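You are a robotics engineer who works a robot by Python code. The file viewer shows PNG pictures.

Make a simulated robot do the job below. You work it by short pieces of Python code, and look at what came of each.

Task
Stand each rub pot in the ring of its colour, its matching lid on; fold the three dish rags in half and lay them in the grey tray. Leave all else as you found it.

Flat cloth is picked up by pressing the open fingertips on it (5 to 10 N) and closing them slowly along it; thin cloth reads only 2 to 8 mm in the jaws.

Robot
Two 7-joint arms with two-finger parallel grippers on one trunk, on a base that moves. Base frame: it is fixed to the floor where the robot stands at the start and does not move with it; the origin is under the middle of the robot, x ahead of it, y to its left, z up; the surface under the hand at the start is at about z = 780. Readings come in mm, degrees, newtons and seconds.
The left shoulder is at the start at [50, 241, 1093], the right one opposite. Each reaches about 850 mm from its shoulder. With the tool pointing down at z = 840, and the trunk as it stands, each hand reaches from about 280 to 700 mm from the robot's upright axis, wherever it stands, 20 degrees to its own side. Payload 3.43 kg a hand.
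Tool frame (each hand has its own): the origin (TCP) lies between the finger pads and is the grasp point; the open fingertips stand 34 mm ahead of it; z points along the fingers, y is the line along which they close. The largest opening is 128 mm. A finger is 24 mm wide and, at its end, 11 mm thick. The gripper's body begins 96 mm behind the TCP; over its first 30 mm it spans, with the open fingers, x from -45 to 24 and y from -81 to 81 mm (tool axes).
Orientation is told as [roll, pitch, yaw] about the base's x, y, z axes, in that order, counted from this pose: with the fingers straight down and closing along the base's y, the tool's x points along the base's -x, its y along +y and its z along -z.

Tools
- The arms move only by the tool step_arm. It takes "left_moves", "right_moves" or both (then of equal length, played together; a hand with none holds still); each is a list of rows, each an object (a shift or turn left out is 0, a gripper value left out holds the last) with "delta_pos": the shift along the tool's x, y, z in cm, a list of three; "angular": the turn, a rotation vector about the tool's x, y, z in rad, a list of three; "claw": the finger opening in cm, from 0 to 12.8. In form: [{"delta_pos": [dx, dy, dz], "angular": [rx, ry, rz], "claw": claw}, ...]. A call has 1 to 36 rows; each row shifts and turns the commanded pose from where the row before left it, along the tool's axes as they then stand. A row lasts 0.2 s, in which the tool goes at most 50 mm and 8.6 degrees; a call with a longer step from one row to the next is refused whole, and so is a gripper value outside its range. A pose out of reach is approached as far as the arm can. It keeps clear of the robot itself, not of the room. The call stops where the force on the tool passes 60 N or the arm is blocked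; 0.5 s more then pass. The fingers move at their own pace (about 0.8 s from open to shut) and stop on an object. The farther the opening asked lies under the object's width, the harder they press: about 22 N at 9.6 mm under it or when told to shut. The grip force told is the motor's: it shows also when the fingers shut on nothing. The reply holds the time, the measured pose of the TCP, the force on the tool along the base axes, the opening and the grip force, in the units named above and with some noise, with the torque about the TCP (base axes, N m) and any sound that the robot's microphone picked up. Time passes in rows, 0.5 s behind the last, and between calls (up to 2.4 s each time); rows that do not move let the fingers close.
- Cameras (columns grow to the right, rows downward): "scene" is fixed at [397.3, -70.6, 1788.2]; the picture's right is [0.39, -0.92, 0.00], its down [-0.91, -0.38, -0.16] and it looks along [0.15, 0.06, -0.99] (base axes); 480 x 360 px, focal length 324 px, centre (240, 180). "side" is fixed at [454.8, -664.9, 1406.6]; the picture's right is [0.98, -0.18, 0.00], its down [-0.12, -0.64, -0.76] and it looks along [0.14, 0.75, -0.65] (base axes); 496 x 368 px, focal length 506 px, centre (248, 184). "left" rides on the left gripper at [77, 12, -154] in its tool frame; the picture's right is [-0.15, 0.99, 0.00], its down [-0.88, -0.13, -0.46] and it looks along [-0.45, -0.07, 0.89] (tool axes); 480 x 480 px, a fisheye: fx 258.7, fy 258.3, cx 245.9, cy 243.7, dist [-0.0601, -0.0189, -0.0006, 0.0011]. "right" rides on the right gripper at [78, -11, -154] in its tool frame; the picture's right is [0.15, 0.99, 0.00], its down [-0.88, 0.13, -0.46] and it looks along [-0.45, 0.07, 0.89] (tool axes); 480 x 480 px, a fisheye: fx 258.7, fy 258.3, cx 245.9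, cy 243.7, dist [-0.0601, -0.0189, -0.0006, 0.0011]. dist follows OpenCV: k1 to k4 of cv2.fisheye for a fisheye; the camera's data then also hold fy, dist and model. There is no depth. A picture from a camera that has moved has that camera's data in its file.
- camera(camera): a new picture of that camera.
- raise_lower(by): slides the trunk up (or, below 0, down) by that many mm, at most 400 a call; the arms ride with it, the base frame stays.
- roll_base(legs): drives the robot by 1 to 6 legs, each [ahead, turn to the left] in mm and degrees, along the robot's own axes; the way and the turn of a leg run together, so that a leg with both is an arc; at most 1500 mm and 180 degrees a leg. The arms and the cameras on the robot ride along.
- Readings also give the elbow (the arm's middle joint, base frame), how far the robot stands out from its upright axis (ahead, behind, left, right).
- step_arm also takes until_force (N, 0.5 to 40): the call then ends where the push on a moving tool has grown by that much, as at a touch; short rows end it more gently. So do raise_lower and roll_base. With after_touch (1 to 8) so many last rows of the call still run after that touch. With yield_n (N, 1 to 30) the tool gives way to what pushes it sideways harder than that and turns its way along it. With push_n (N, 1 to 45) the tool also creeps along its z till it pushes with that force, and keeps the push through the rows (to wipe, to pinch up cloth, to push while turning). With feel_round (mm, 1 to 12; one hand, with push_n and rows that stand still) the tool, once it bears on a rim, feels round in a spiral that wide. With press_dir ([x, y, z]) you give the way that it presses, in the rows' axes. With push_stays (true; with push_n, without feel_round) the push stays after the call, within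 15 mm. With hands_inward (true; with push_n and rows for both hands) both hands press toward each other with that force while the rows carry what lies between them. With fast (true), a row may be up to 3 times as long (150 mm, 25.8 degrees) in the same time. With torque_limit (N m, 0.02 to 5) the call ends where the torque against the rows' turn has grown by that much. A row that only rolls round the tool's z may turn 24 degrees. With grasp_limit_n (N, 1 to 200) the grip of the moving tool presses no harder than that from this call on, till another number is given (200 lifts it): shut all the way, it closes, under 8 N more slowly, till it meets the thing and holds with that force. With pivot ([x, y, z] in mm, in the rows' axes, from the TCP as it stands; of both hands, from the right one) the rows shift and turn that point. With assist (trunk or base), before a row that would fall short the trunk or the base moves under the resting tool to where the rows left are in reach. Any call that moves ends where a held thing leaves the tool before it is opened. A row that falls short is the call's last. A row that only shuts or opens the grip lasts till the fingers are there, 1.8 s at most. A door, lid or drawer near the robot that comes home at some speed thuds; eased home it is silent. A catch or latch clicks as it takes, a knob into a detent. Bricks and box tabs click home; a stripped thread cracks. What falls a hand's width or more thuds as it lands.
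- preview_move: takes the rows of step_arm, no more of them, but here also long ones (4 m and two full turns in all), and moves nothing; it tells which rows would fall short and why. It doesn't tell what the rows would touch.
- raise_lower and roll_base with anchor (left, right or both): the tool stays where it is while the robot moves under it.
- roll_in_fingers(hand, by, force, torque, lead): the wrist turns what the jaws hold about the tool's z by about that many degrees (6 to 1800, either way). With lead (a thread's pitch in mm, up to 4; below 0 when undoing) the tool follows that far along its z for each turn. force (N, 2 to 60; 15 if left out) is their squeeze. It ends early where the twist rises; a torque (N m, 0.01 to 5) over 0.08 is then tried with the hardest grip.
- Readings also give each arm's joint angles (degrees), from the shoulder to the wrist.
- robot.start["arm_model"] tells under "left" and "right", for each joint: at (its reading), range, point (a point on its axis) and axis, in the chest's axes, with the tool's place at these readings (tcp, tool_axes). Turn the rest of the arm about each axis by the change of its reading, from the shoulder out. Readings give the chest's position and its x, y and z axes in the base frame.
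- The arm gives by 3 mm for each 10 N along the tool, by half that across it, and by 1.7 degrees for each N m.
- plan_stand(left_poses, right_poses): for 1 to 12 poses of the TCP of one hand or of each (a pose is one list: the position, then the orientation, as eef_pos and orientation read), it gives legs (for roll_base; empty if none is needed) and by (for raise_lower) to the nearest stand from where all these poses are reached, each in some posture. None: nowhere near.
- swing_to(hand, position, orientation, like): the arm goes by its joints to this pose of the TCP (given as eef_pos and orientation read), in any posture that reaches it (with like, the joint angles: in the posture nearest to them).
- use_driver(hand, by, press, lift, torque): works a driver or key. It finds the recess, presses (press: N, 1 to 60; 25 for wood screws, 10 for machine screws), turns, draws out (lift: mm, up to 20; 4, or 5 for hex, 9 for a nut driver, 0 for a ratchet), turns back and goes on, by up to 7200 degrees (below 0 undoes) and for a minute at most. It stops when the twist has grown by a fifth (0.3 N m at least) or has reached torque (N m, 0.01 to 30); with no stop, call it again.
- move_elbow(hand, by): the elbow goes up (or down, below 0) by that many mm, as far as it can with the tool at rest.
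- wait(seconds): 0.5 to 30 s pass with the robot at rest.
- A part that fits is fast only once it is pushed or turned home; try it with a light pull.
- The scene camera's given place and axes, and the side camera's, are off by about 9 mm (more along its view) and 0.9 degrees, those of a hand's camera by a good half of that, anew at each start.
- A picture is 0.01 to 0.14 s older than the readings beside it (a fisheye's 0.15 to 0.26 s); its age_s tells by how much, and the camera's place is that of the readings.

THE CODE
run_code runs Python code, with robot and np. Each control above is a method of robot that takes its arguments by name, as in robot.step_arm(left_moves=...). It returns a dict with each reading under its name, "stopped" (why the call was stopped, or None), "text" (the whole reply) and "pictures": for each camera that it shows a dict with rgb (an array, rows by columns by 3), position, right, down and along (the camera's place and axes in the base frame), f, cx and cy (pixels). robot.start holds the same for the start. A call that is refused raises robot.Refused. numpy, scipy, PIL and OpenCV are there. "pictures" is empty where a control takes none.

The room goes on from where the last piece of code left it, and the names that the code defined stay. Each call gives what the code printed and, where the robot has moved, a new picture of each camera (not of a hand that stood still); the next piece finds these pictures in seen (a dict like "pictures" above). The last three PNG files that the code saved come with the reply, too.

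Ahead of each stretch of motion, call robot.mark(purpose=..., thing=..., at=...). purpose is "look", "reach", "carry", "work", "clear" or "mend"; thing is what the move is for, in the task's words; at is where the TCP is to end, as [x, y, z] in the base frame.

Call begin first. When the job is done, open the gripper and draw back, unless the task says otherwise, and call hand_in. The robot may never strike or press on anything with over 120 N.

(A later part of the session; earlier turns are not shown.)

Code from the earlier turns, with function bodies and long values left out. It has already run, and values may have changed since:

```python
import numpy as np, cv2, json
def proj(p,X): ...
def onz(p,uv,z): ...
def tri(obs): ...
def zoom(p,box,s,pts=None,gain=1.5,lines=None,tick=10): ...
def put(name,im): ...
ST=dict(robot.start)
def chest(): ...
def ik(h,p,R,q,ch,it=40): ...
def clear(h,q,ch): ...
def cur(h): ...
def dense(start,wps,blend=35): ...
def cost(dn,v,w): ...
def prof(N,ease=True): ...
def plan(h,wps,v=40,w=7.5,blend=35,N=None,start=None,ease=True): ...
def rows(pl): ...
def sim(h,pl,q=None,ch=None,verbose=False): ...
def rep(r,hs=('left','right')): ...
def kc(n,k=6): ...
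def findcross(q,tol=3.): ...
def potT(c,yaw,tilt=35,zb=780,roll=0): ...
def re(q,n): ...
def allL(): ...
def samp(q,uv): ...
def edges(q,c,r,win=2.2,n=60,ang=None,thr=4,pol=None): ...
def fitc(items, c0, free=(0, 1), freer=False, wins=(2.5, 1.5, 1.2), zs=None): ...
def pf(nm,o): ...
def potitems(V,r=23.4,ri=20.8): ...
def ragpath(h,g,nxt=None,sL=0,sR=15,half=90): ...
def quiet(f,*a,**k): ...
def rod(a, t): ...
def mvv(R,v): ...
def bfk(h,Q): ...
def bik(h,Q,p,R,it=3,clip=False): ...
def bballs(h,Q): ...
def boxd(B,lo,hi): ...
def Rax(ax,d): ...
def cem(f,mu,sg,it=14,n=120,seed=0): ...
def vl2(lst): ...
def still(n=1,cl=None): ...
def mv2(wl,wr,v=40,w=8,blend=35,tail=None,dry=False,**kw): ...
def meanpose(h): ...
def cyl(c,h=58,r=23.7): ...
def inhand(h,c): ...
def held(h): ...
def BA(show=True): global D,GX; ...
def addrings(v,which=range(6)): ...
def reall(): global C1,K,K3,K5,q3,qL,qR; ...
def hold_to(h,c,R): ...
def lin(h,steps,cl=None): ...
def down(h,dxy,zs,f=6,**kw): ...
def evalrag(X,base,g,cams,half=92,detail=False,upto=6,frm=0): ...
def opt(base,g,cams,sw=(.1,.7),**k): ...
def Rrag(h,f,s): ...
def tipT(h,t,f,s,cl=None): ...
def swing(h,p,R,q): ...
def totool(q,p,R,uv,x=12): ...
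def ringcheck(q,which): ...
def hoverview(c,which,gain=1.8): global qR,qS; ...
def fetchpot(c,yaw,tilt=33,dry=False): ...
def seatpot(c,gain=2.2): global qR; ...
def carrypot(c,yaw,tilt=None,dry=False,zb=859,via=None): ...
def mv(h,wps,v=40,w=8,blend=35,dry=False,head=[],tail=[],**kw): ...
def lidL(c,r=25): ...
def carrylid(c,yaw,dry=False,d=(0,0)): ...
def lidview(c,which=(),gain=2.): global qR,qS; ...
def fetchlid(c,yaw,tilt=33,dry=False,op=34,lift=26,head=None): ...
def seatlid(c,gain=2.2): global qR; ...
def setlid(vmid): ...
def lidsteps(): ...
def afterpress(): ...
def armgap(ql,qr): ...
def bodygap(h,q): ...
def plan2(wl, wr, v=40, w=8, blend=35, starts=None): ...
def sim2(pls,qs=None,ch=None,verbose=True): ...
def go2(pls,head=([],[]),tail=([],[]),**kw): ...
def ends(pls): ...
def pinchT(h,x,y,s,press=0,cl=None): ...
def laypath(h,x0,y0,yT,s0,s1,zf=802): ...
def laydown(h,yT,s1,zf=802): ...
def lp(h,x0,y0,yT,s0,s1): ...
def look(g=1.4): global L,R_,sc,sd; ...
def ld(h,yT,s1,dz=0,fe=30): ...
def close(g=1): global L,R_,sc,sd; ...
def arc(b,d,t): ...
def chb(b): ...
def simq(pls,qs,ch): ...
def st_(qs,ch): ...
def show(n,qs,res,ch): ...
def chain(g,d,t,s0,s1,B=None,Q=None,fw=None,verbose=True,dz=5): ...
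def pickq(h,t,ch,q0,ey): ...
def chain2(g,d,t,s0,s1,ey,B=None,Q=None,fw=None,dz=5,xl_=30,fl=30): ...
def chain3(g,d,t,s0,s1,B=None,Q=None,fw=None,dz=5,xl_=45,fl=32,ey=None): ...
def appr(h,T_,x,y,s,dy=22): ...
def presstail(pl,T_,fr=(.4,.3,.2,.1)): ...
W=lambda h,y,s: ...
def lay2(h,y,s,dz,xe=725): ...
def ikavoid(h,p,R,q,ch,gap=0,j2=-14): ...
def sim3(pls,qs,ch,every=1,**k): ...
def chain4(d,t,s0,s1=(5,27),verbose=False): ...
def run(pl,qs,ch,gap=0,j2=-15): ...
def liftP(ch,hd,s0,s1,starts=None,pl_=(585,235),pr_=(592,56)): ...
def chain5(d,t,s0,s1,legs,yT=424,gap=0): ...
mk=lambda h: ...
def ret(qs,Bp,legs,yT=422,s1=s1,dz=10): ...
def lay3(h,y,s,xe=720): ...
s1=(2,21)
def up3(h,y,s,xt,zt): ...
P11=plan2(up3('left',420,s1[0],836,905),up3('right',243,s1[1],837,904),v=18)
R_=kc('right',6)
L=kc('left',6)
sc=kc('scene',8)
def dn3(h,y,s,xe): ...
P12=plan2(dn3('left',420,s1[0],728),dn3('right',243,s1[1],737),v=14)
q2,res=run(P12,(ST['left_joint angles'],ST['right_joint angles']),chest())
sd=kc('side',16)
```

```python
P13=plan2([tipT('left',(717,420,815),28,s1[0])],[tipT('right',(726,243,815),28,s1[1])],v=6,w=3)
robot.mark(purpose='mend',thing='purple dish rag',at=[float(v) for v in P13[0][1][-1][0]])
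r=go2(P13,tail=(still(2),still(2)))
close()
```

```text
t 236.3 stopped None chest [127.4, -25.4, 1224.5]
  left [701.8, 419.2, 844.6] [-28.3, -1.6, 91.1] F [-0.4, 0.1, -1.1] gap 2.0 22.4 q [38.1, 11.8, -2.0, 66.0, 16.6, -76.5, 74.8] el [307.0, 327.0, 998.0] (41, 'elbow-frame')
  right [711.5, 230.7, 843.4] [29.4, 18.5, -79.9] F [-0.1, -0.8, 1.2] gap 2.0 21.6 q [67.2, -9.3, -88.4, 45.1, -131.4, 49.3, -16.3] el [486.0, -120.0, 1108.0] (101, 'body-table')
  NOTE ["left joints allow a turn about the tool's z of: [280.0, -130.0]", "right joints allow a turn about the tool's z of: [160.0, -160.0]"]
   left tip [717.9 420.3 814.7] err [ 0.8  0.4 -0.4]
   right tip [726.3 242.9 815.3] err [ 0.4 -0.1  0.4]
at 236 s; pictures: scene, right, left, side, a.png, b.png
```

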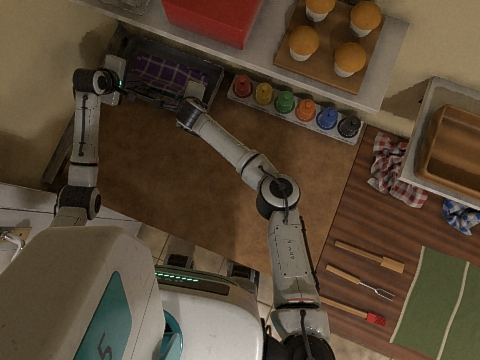

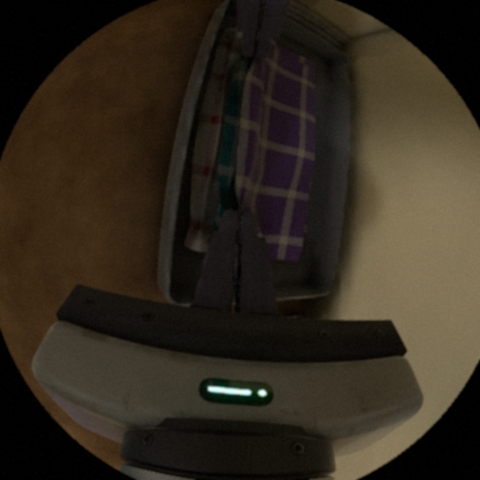

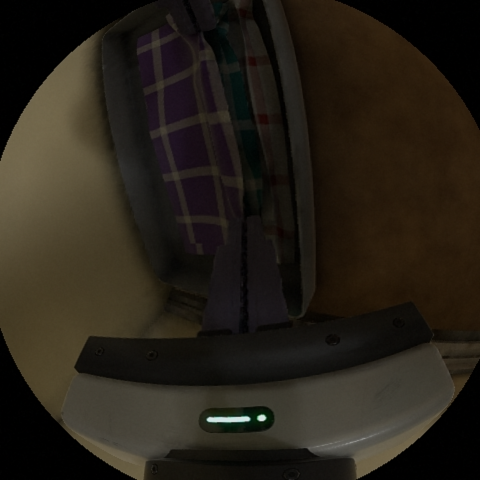

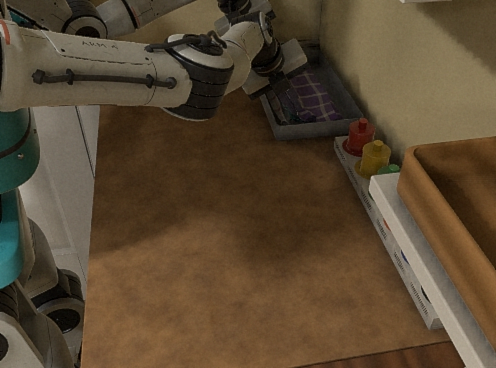

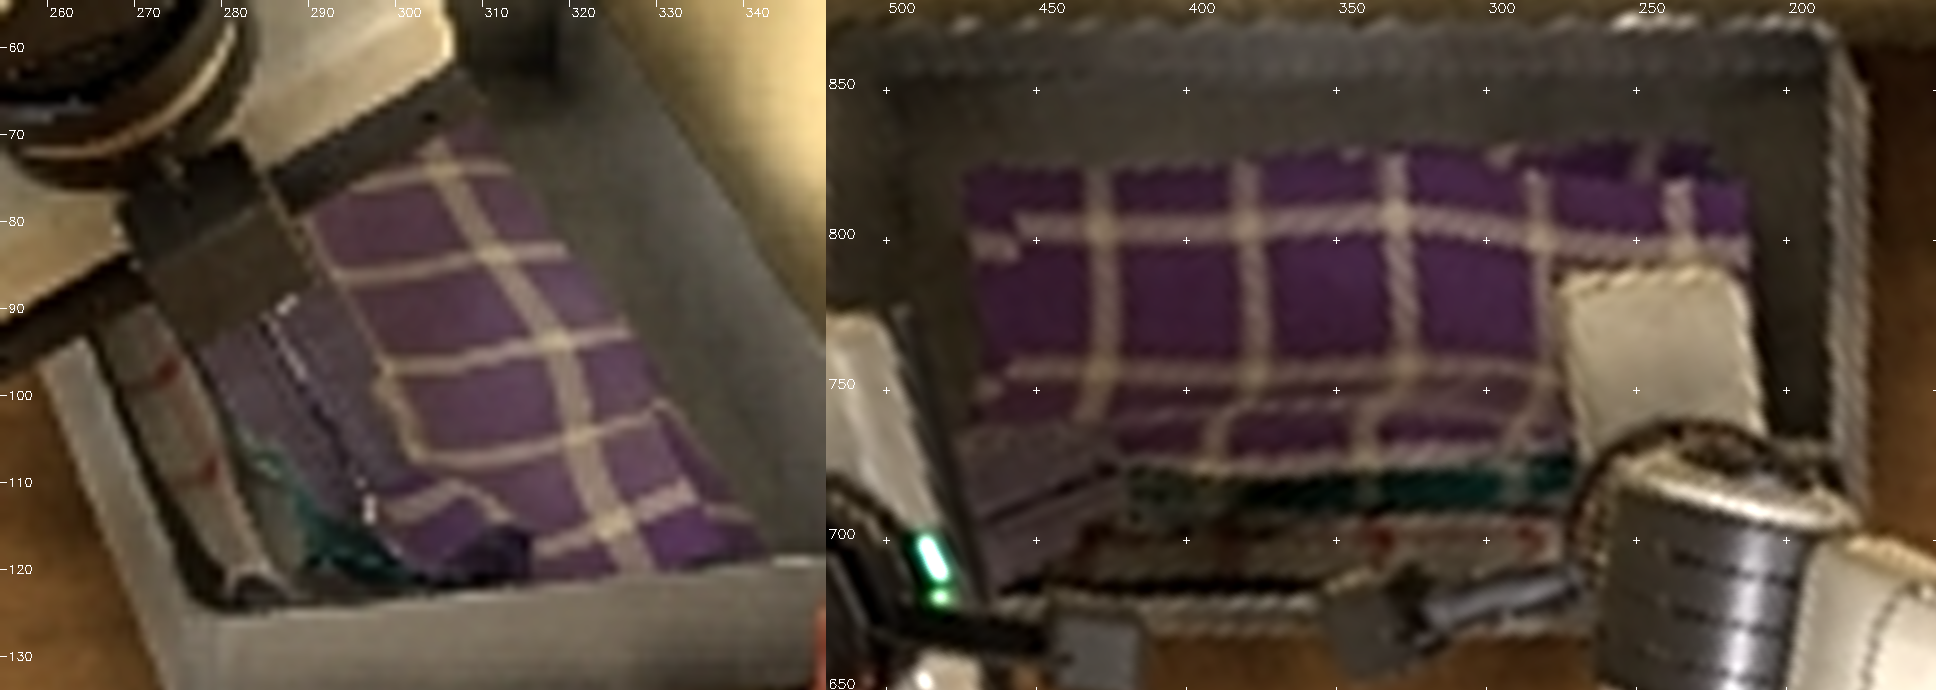

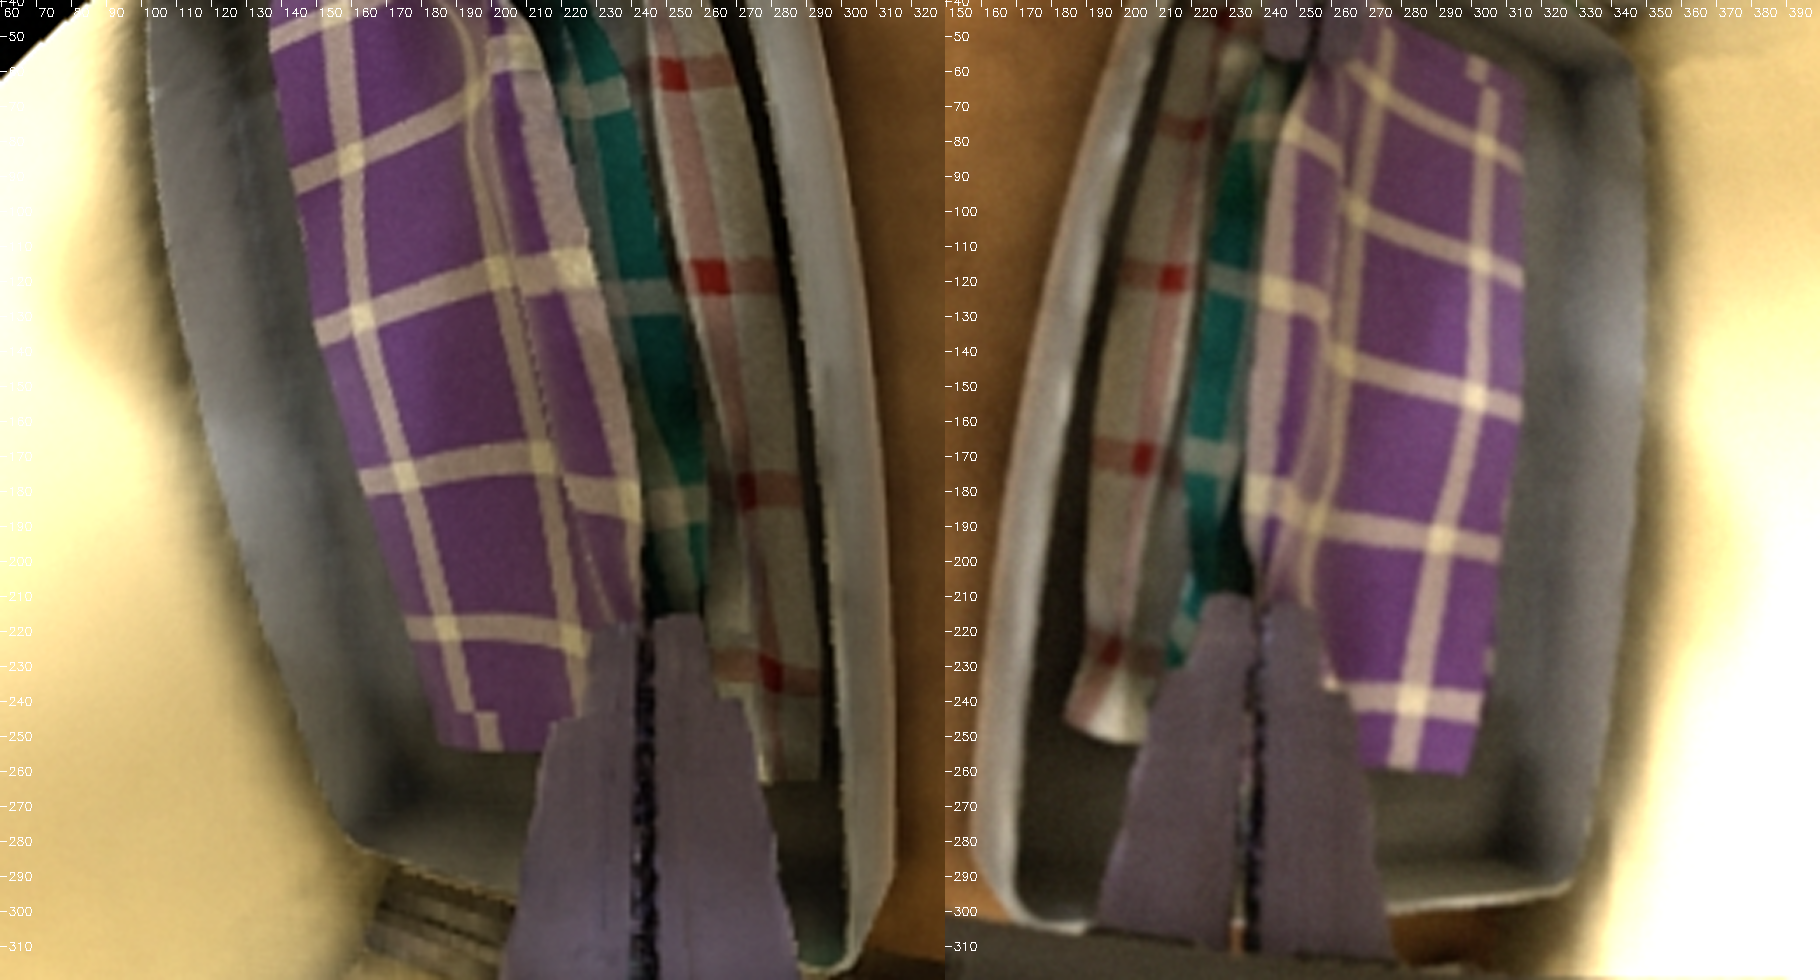

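```python
P4=plan2([tipT('left',(706,418,840),27,s1[0])+(12,),tipT('left',(695,405,868),27,s1[0]+2,None)+(15,),tipT('left',(662,365,900),26,s1[0]+5,60)],[tipT('right',(714,237,840),27,s1[1])+(12,),tipT('right',(700,220,868),27,s1[1]+1,None)+(15,),tipT('right',(662,170,900),26,s1[1]+3,60)],v=22,w=4)
q2,res=run(P4,(ST['left_joint angles'],ST['right_joint angles']),chest());show('out',q2,res,chest())
robot.mark(purpose='clear',thing='purple dish rag',at=[float(v) for v in P4[0][1][-1][0]])
r=go2(P4,head=(still(1,22)+still(1),still(1,22)+still(1)),tail=(still(2),still(2)))
close()
```

```text
out L [  33   10   -7   94    9 -100   86] [292. 311. 980.] R [  72   14  -86   90 -133   65   -2] [ 526. -239. 1131.] {'cl': (39, 'elbow-frame'), 'cr': (77, 'elbow-shelfR'), 'jl': 15, 'jr': 15, 'ar': 34, 'e': 0}
t 239.5 stopped None chest [127.4, -25.6, 1224.5]
  left [647.0, 360.8, 930.1] [-25.9, -6.2, 92.7] F [-2.1, 1.0, -0.9] gap 60.2 0.1 q [33.6, 10.6, -7.5, 94.1, 10.4, -99.7, 86.3] el [291.0, 315.0, 981.0] (53, 'elbow-frame')
  right [647.7, 155.6, 927.3] [28.5, 21.5, -78.7] F [-0.5, -0.5, 0.6] gap 60.2 0.1 q [71.7, 14.2, -86.2, 90.4, -133.7, 64.6, -1.2] el [525.0, -240.0, 1130.0] (76, 'elbow-shelfR')
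  NOTE ["left joints allow a turn about the tool's z of: [300.0, -110.0]", "right joints allow a turn about the tool's z of: [200.0, -210.0]"]
   left tip [661.7 364.8 899.7] err [-0.2 -0.1 -0.2]
   right tip [661.5 169.5 899.5] err [-0.7 -0.6 -0.6]
at 240 s; pictures: scene, right, left, side, a.png, b.png
```

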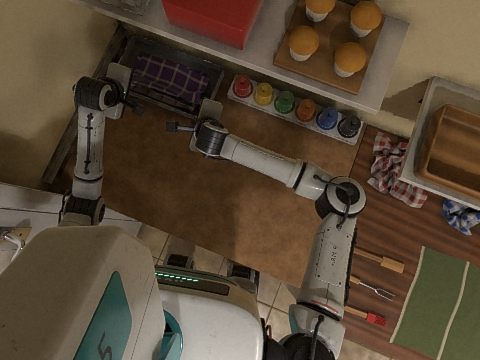

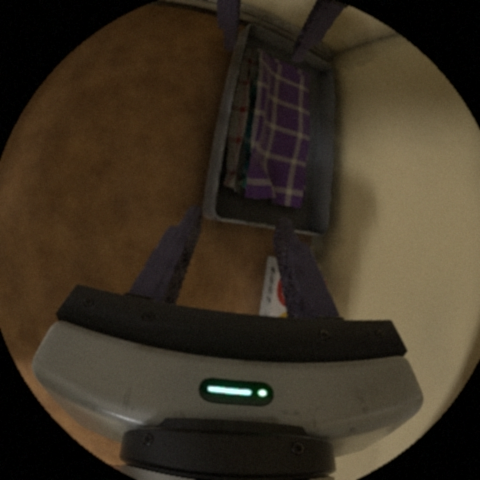

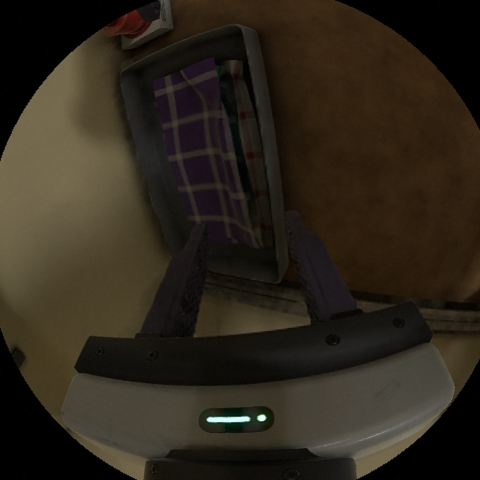

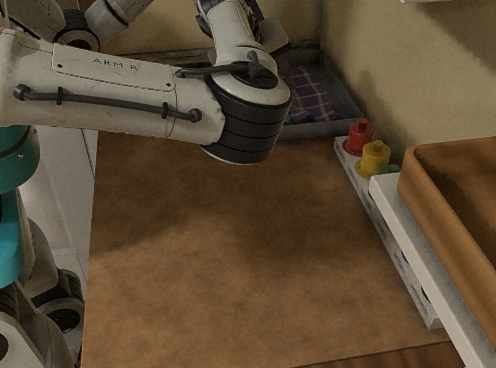

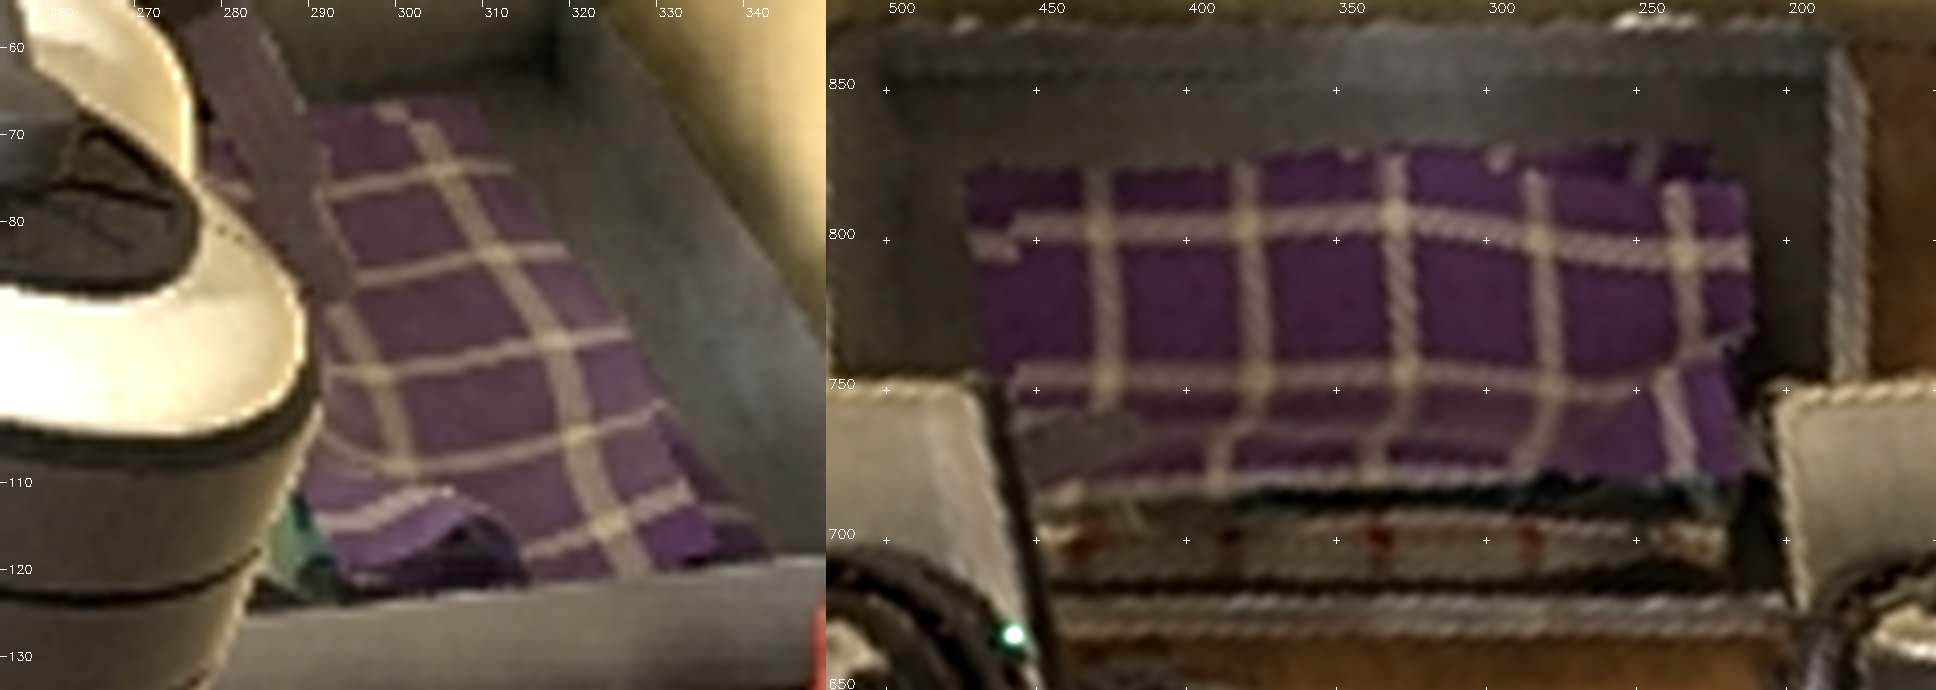

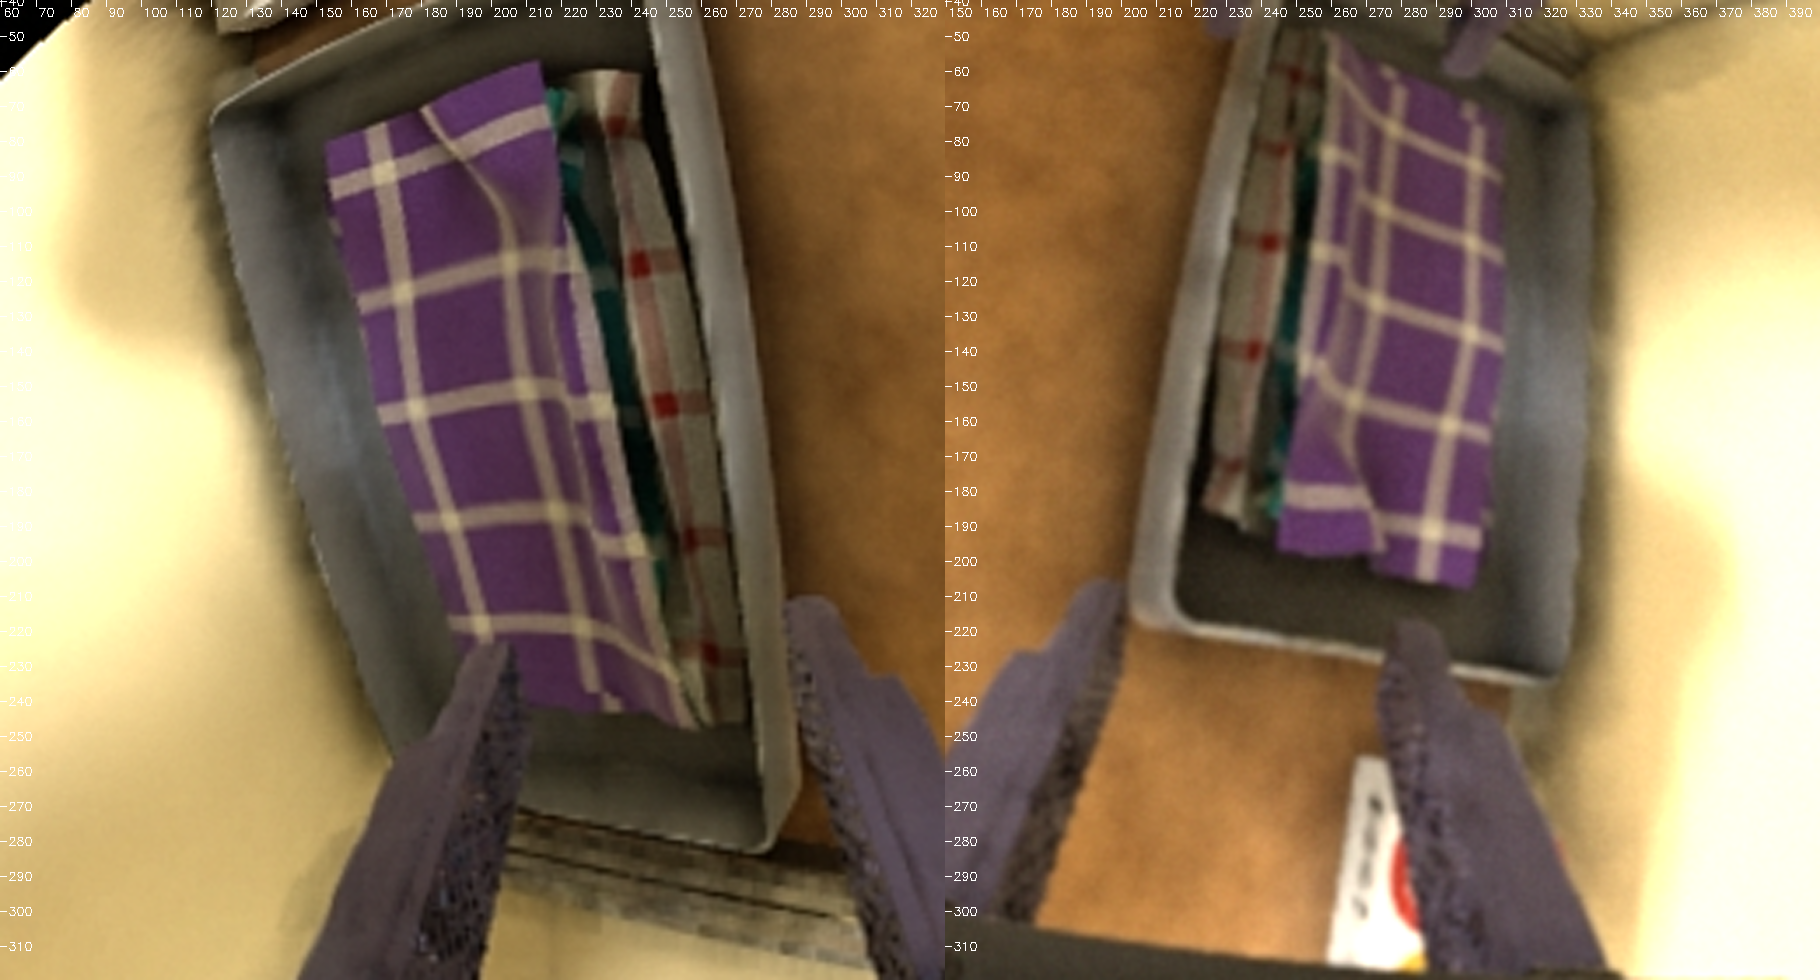

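```python
sd=kc('side',16);L=kc('left',10);R_=kc('right',10)
put('a.png',np.hstack([zoom(L,(145,50,245,130),9,gain=3.6),zoom(R_,(220,140,320,220),9,gain=3.6)]))
put('b.png',zoom(sd,(280,95,350,130),22,gain=3.2))
for n,o in(('hump at stripe',[(L,(187,84.5)),(R_,(269.5,182)),(sd,(305.7,110.7))]),('hump at edge',[(L,(177.5,70.5)),(R_,(274,196.5)),(sd,(308,114))]),('top corner',[(L,(149.3,80)),(R_,(300.5,207.5)),(sd,(336.5,118))]),('dot5',[(L,(166,89)),(R_,(289.5,192)),(sd,(324.5,115))]),('fold right end',[(L,(210.5,57.3)),(R_,(245,196.5))]),('fold mid',[(L,(228,156)),(R_,(255,112))]),('dot3',[(L,(174,157)),(R_,(300,134.5)),(sd,(318,93.7))])):
    X,e=tri(o);print(n,X.round(1),e)
print('bottom corner',onz(sc,[proj(sc,[[832,226,788]])[0]],786).round())
```

```text
hump at stripe [748.7 232.9 812.4] [array([ 2.8, -1.4]), array([ 1.8, -0.5]), array([ 0.4, -0.2])]
hump at edge [750.7 212.8 819.5] [array([ 4.1, -1.6]), array([-0.1, -0.1]), array([ 1.8, -1.5])]
top corner [812.2 208.4 804.3] [array([ 2.8, -0.7]), array([0.4, 0.6]), array([ 0.9, -1.1])]
dot5 [791.6 228.8 800.1] [array([ 2.2, -1.1]), array([ 0.6, -0.2]), array([ 0.7, -0.6])]
fold right end [717.7 207.  806.9] [array([ 1.4, -0.4]), array([1.2, 0. ])]
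fold mid [716.4 327.6 808.1] [array([ 3.1, -1.2]), array([ 2.7, -0.1])]
dot3 [805.4 325.9 796.5] [array([ 3.2, -1.1]), array([1.4, 0.4]), array([ 0.6, -0.9])]
bottom corner [[833. 227. 786.]]
at 240 s; pictures: a.png, b.png
```

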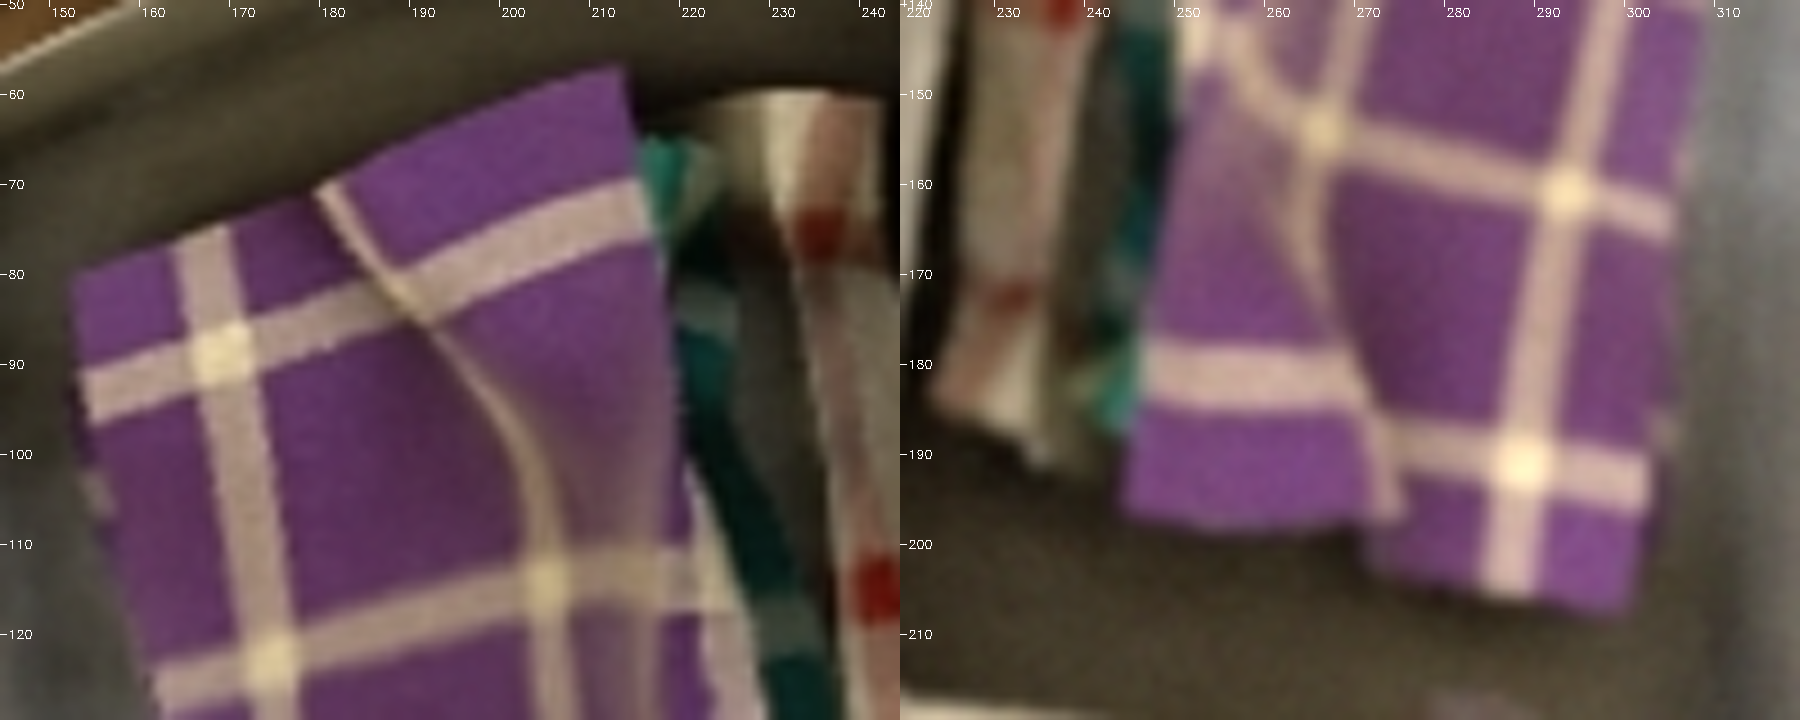

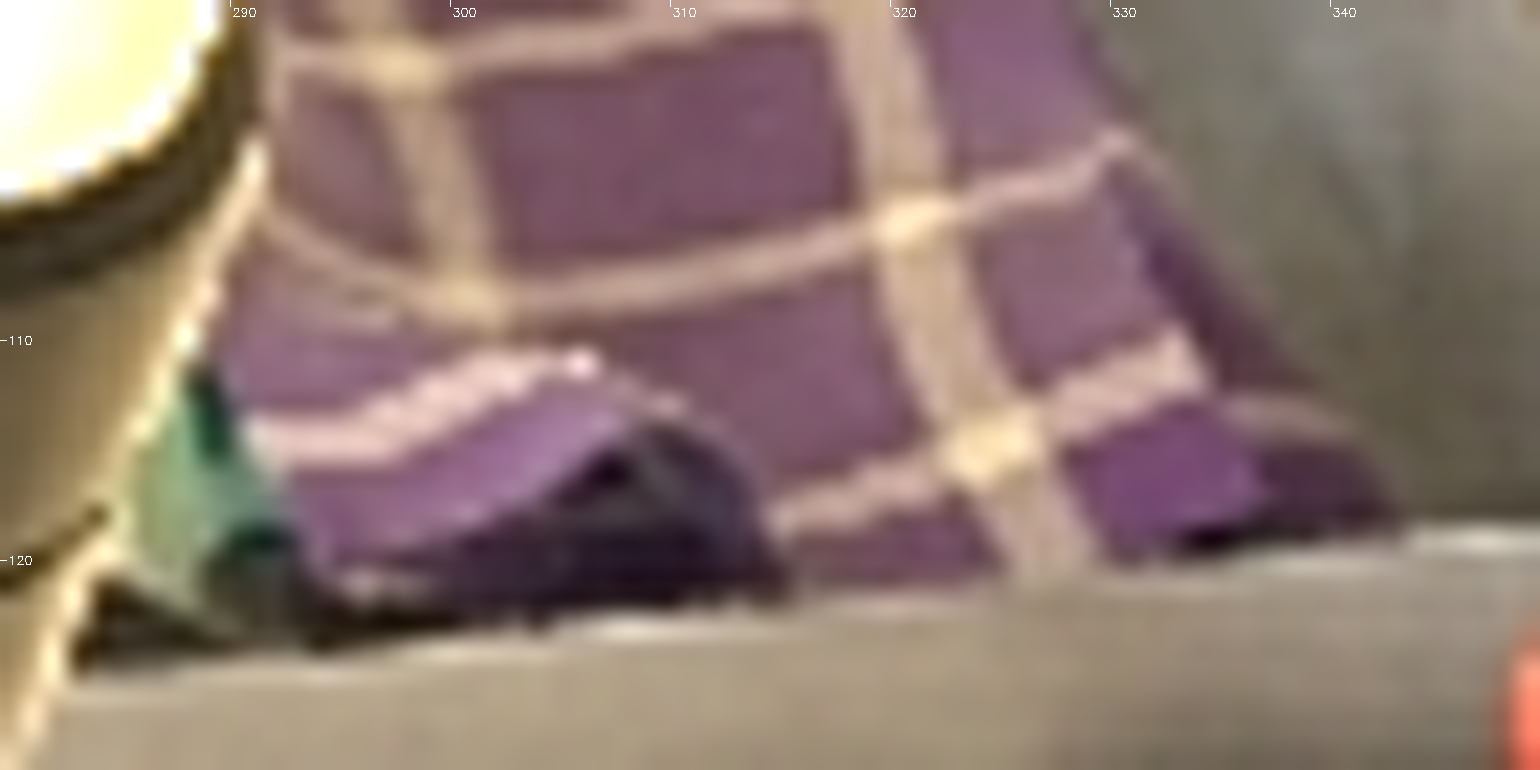

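```python
fS,sS=35,-12
RS=Rrag('left',fS,sS)
cs=np.array([[a,b,0] for a in(-12,12) for b in(-11,11)],float)@RS.T;low=cs[cs[:,2].argmin()];print('low corner',low.round(1))
c0=np.array([783,233,790.2]);t0=c0-low
Wl=[tipT('left',(745,255,862),33,-8,0)+(35,),tipT('left',t0+[-2,0,18],fS,sS)+(8,),tipT('left',t0+[0,0,2],fS,sS)]
Wr=[tipT('right',(610,10,905),24,22,80)+(35,),tipT('right',(590,-25,908),22,20)+(8,),tipT('right',(586,-32,908),22,20)]
P14=plan2(Wl,Wr,v=32,w=6)
qs=sim3(P14,(ST['left_joint angles'],ST['right_joint angles']),chest())
stroke=[(0,0,-2),(0,0,-1.2),(0,0,0),(3,.5,0),(4.5,1,0),(4.5,1,0),(3.5,.7,0),(1.5,.3,0)]
pe=P14[0][1][-1][0]+np.sum(stroke,0);q,e=ik('left',pe,RS,qs[0],chest());print(q.round(),e,clear('left',q,chest()))
srows=[dict(delta_pos=[float(x) for x in RS.T@np.array(s,float)/10],angular=[0,0,0]) for s in stroke]
print(robot.preview_move(left_moves=rows(P14[0])+srows,right_moves=rows(P14[1])+still(len(srows)))['text'])
```

```text
low corner [-7.6 11.7 -8.4]
[667. 358. 897.] L [ 34  10  -8  93  11 -99  86] [293. 312. 981.] (56, 'elbow-frame') 97 R [  72   16  -86   93 -134   65   -1] [ 526. -250. 1130.] (70, 'elbow-shelfR') 155 56 0
[677. 344. 892.] L [ 34   9  -8  92  11 -97  86] [296. 305. 981.] (63, 'elbow-frame') 92 R [  71   19  -86   97 -134   66    0] [ 525. -269. 1130.] (57, 'elbow-shelfR') 163 70 0
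[692. 325. 886.] L [ 34   7  -8  89  12 -94  86] [300. 296. 981.] (72, 'elbow-frame') 86 R [  71   24  -86  103 -134   67    1] [ 522. -296. 1132.] (46, 'elbow-shelfR') 174 92 0
[707. 306. 879.] L [ 35   5  -8  86  13 -90  86] [304. 288. 981.] (80, 'elbow-frame') 81 R [  71   29  -86  109 -133   68    2] [ 518. -322. 1134.] (42, 'elbow-shelfR') 186 115 0
[721. 286. 873.] L [ 35   4  -8  83  14 -87  86] [309. 280. 983.] (85, 'wrist-shelf') 76 R [  70   34  -86  114 -133   68    2] [ 511. -349. 1137.] (48, 'elbow-shelfR') 181 138 0
[733. 272. 867.] L [ 36   2  -8  80  15 -84  85] [312. 274. 984.] (86, 'wrist-shelf') 73 R [  70   40  -86  119 -132   68    2] [ 501. -375. 1141.] (57, 'elbow-shelfR') 172 163 0
[751. 252. 854.] L [ 37   1  -8  75  17 -79  84] [319. 265. 988.] (92, 'wrist-shelf') 69 R [  70   43  -86  122 -132   68    1] [ 494. -392. 1144.] (65, 'elbow-shelfR') 167 182 0
[769. 236. 837.] L [ 38  -1  -8  68  18 -73  82] [327. 259. 994.] (98, 'body-back') 67 R [  70   46  -86  125 -130   69    1] [ 487. -406. 1148.] (73, 'elbow-shelfR') 158 192 0
[785. 224. 820.] L [ 40  -2  -8  60  19 -67  80] [ 336.  253. 1001.] (84, 'body-back') 68 R [  70   48  -86  126 -129   70    1] [ 483. -414. 1151.] (78, 'elbow-shelfR') 152 196 0
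[790. 221. 806.] L [ 41  -3  -8  56  19 -64  79] [ 339.  252. 1004.] (79, 'body-back') 68 R [  70   49  -86  128 -129   70    1] [ 479. -421. 1153.] (82, 'elbow-shelfR') 148 203 0
[791. 221. 801.] L [ 41  -3  -8  55  20 -63  78] [ 340.  252. 1004.] (76, 'body-table') 68 R [  70   50  -86  129 -129   70    1] [ 476. -424. 1154.] (84, 'elbow-shelfR') 146 207 0
[ 46.  -3.  -7.  46.  20. -59.  77.] 0.03732147233117204 (62, 'body-back')
every row is in reach
at 240 s; pictures: scene, side
```

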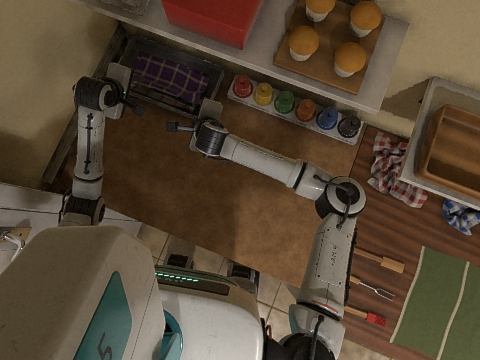

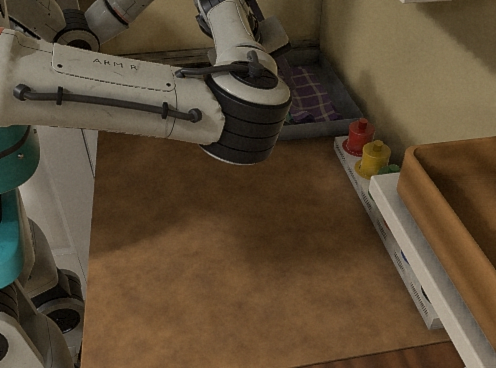

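```python
Wr=[tipT('right',(600,65,905),24,22,80)+(35,),tipT('right',(575,35,908),22,20)+(8,),tipT('right',(571,30,908),22,20)]
P14=plan2(Wl,Wr,v=30,w=6)
q2,res=run(P14,(ST['left_joint angles'],ST['right_joint angles']),chest());show('in',q2,res,chest())
robot.mark(purpose='mend',thing='purple dish rag',at=[float(v) for v in pe])
r=go2(P14,tail=(srows+still(2),still(len(srows)+2)))
print('cmd-meas',(pe-cur('left')[0]).round(1))
close()
```

```text
in L [ 41  -3  -8  55  20 -63  78] [ 340.  252. 1004.] R [  71   37  -86  124 -132   76    8] [ 507. -361. 1139.] {'cl': (57, 'elbow-frame'), 'cr': (43, 'elbow-shelfR'), 'jl': 16, 'jr': 20, 'ar': 53, 'e': 0}
t 243.6 stopped None chest [127.2, -25.6, 1224.5]
  left [789.1, 232.5, 826.0] [-35.8, 9.8, 83.3] F [-2.5, -0.4, -0.1] gap 0.0 17.6 q [45.7, -3.8, -6.3, 46.5, 19.4, -59.4, 76.4] el [357.0, 251.0, 1023.0] (62, 'body-back')
  right [558.5, 19.1, 937.8] [23.3, 18.5, -82.3] F [-0.8, -0.5, -0.7] gap 80.2 0.1 q [69.9, 36.7, -85.8, 124.4, -132.3, 76.1, 8.1] el [506.0, -360.0, 1136.0] (52, 'elbow-shelfR')
  NOTE ["left joints allow a turn about the tool's z of: [270.0, -110.0]", "right joints allow a turn about the tool's z of: [210.0, -230.0]"]
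   left tip [808.3 225.5 798.8] err [17.6  4.2 -1.8]
   right tip [570.5  30.7 908.2] err [-0.5  0.7  0.2]
cmd-meas [-0.6 -0.7 -1.4]
at 244 s; pictures: scene, right, left, side, a.png, b.png
```

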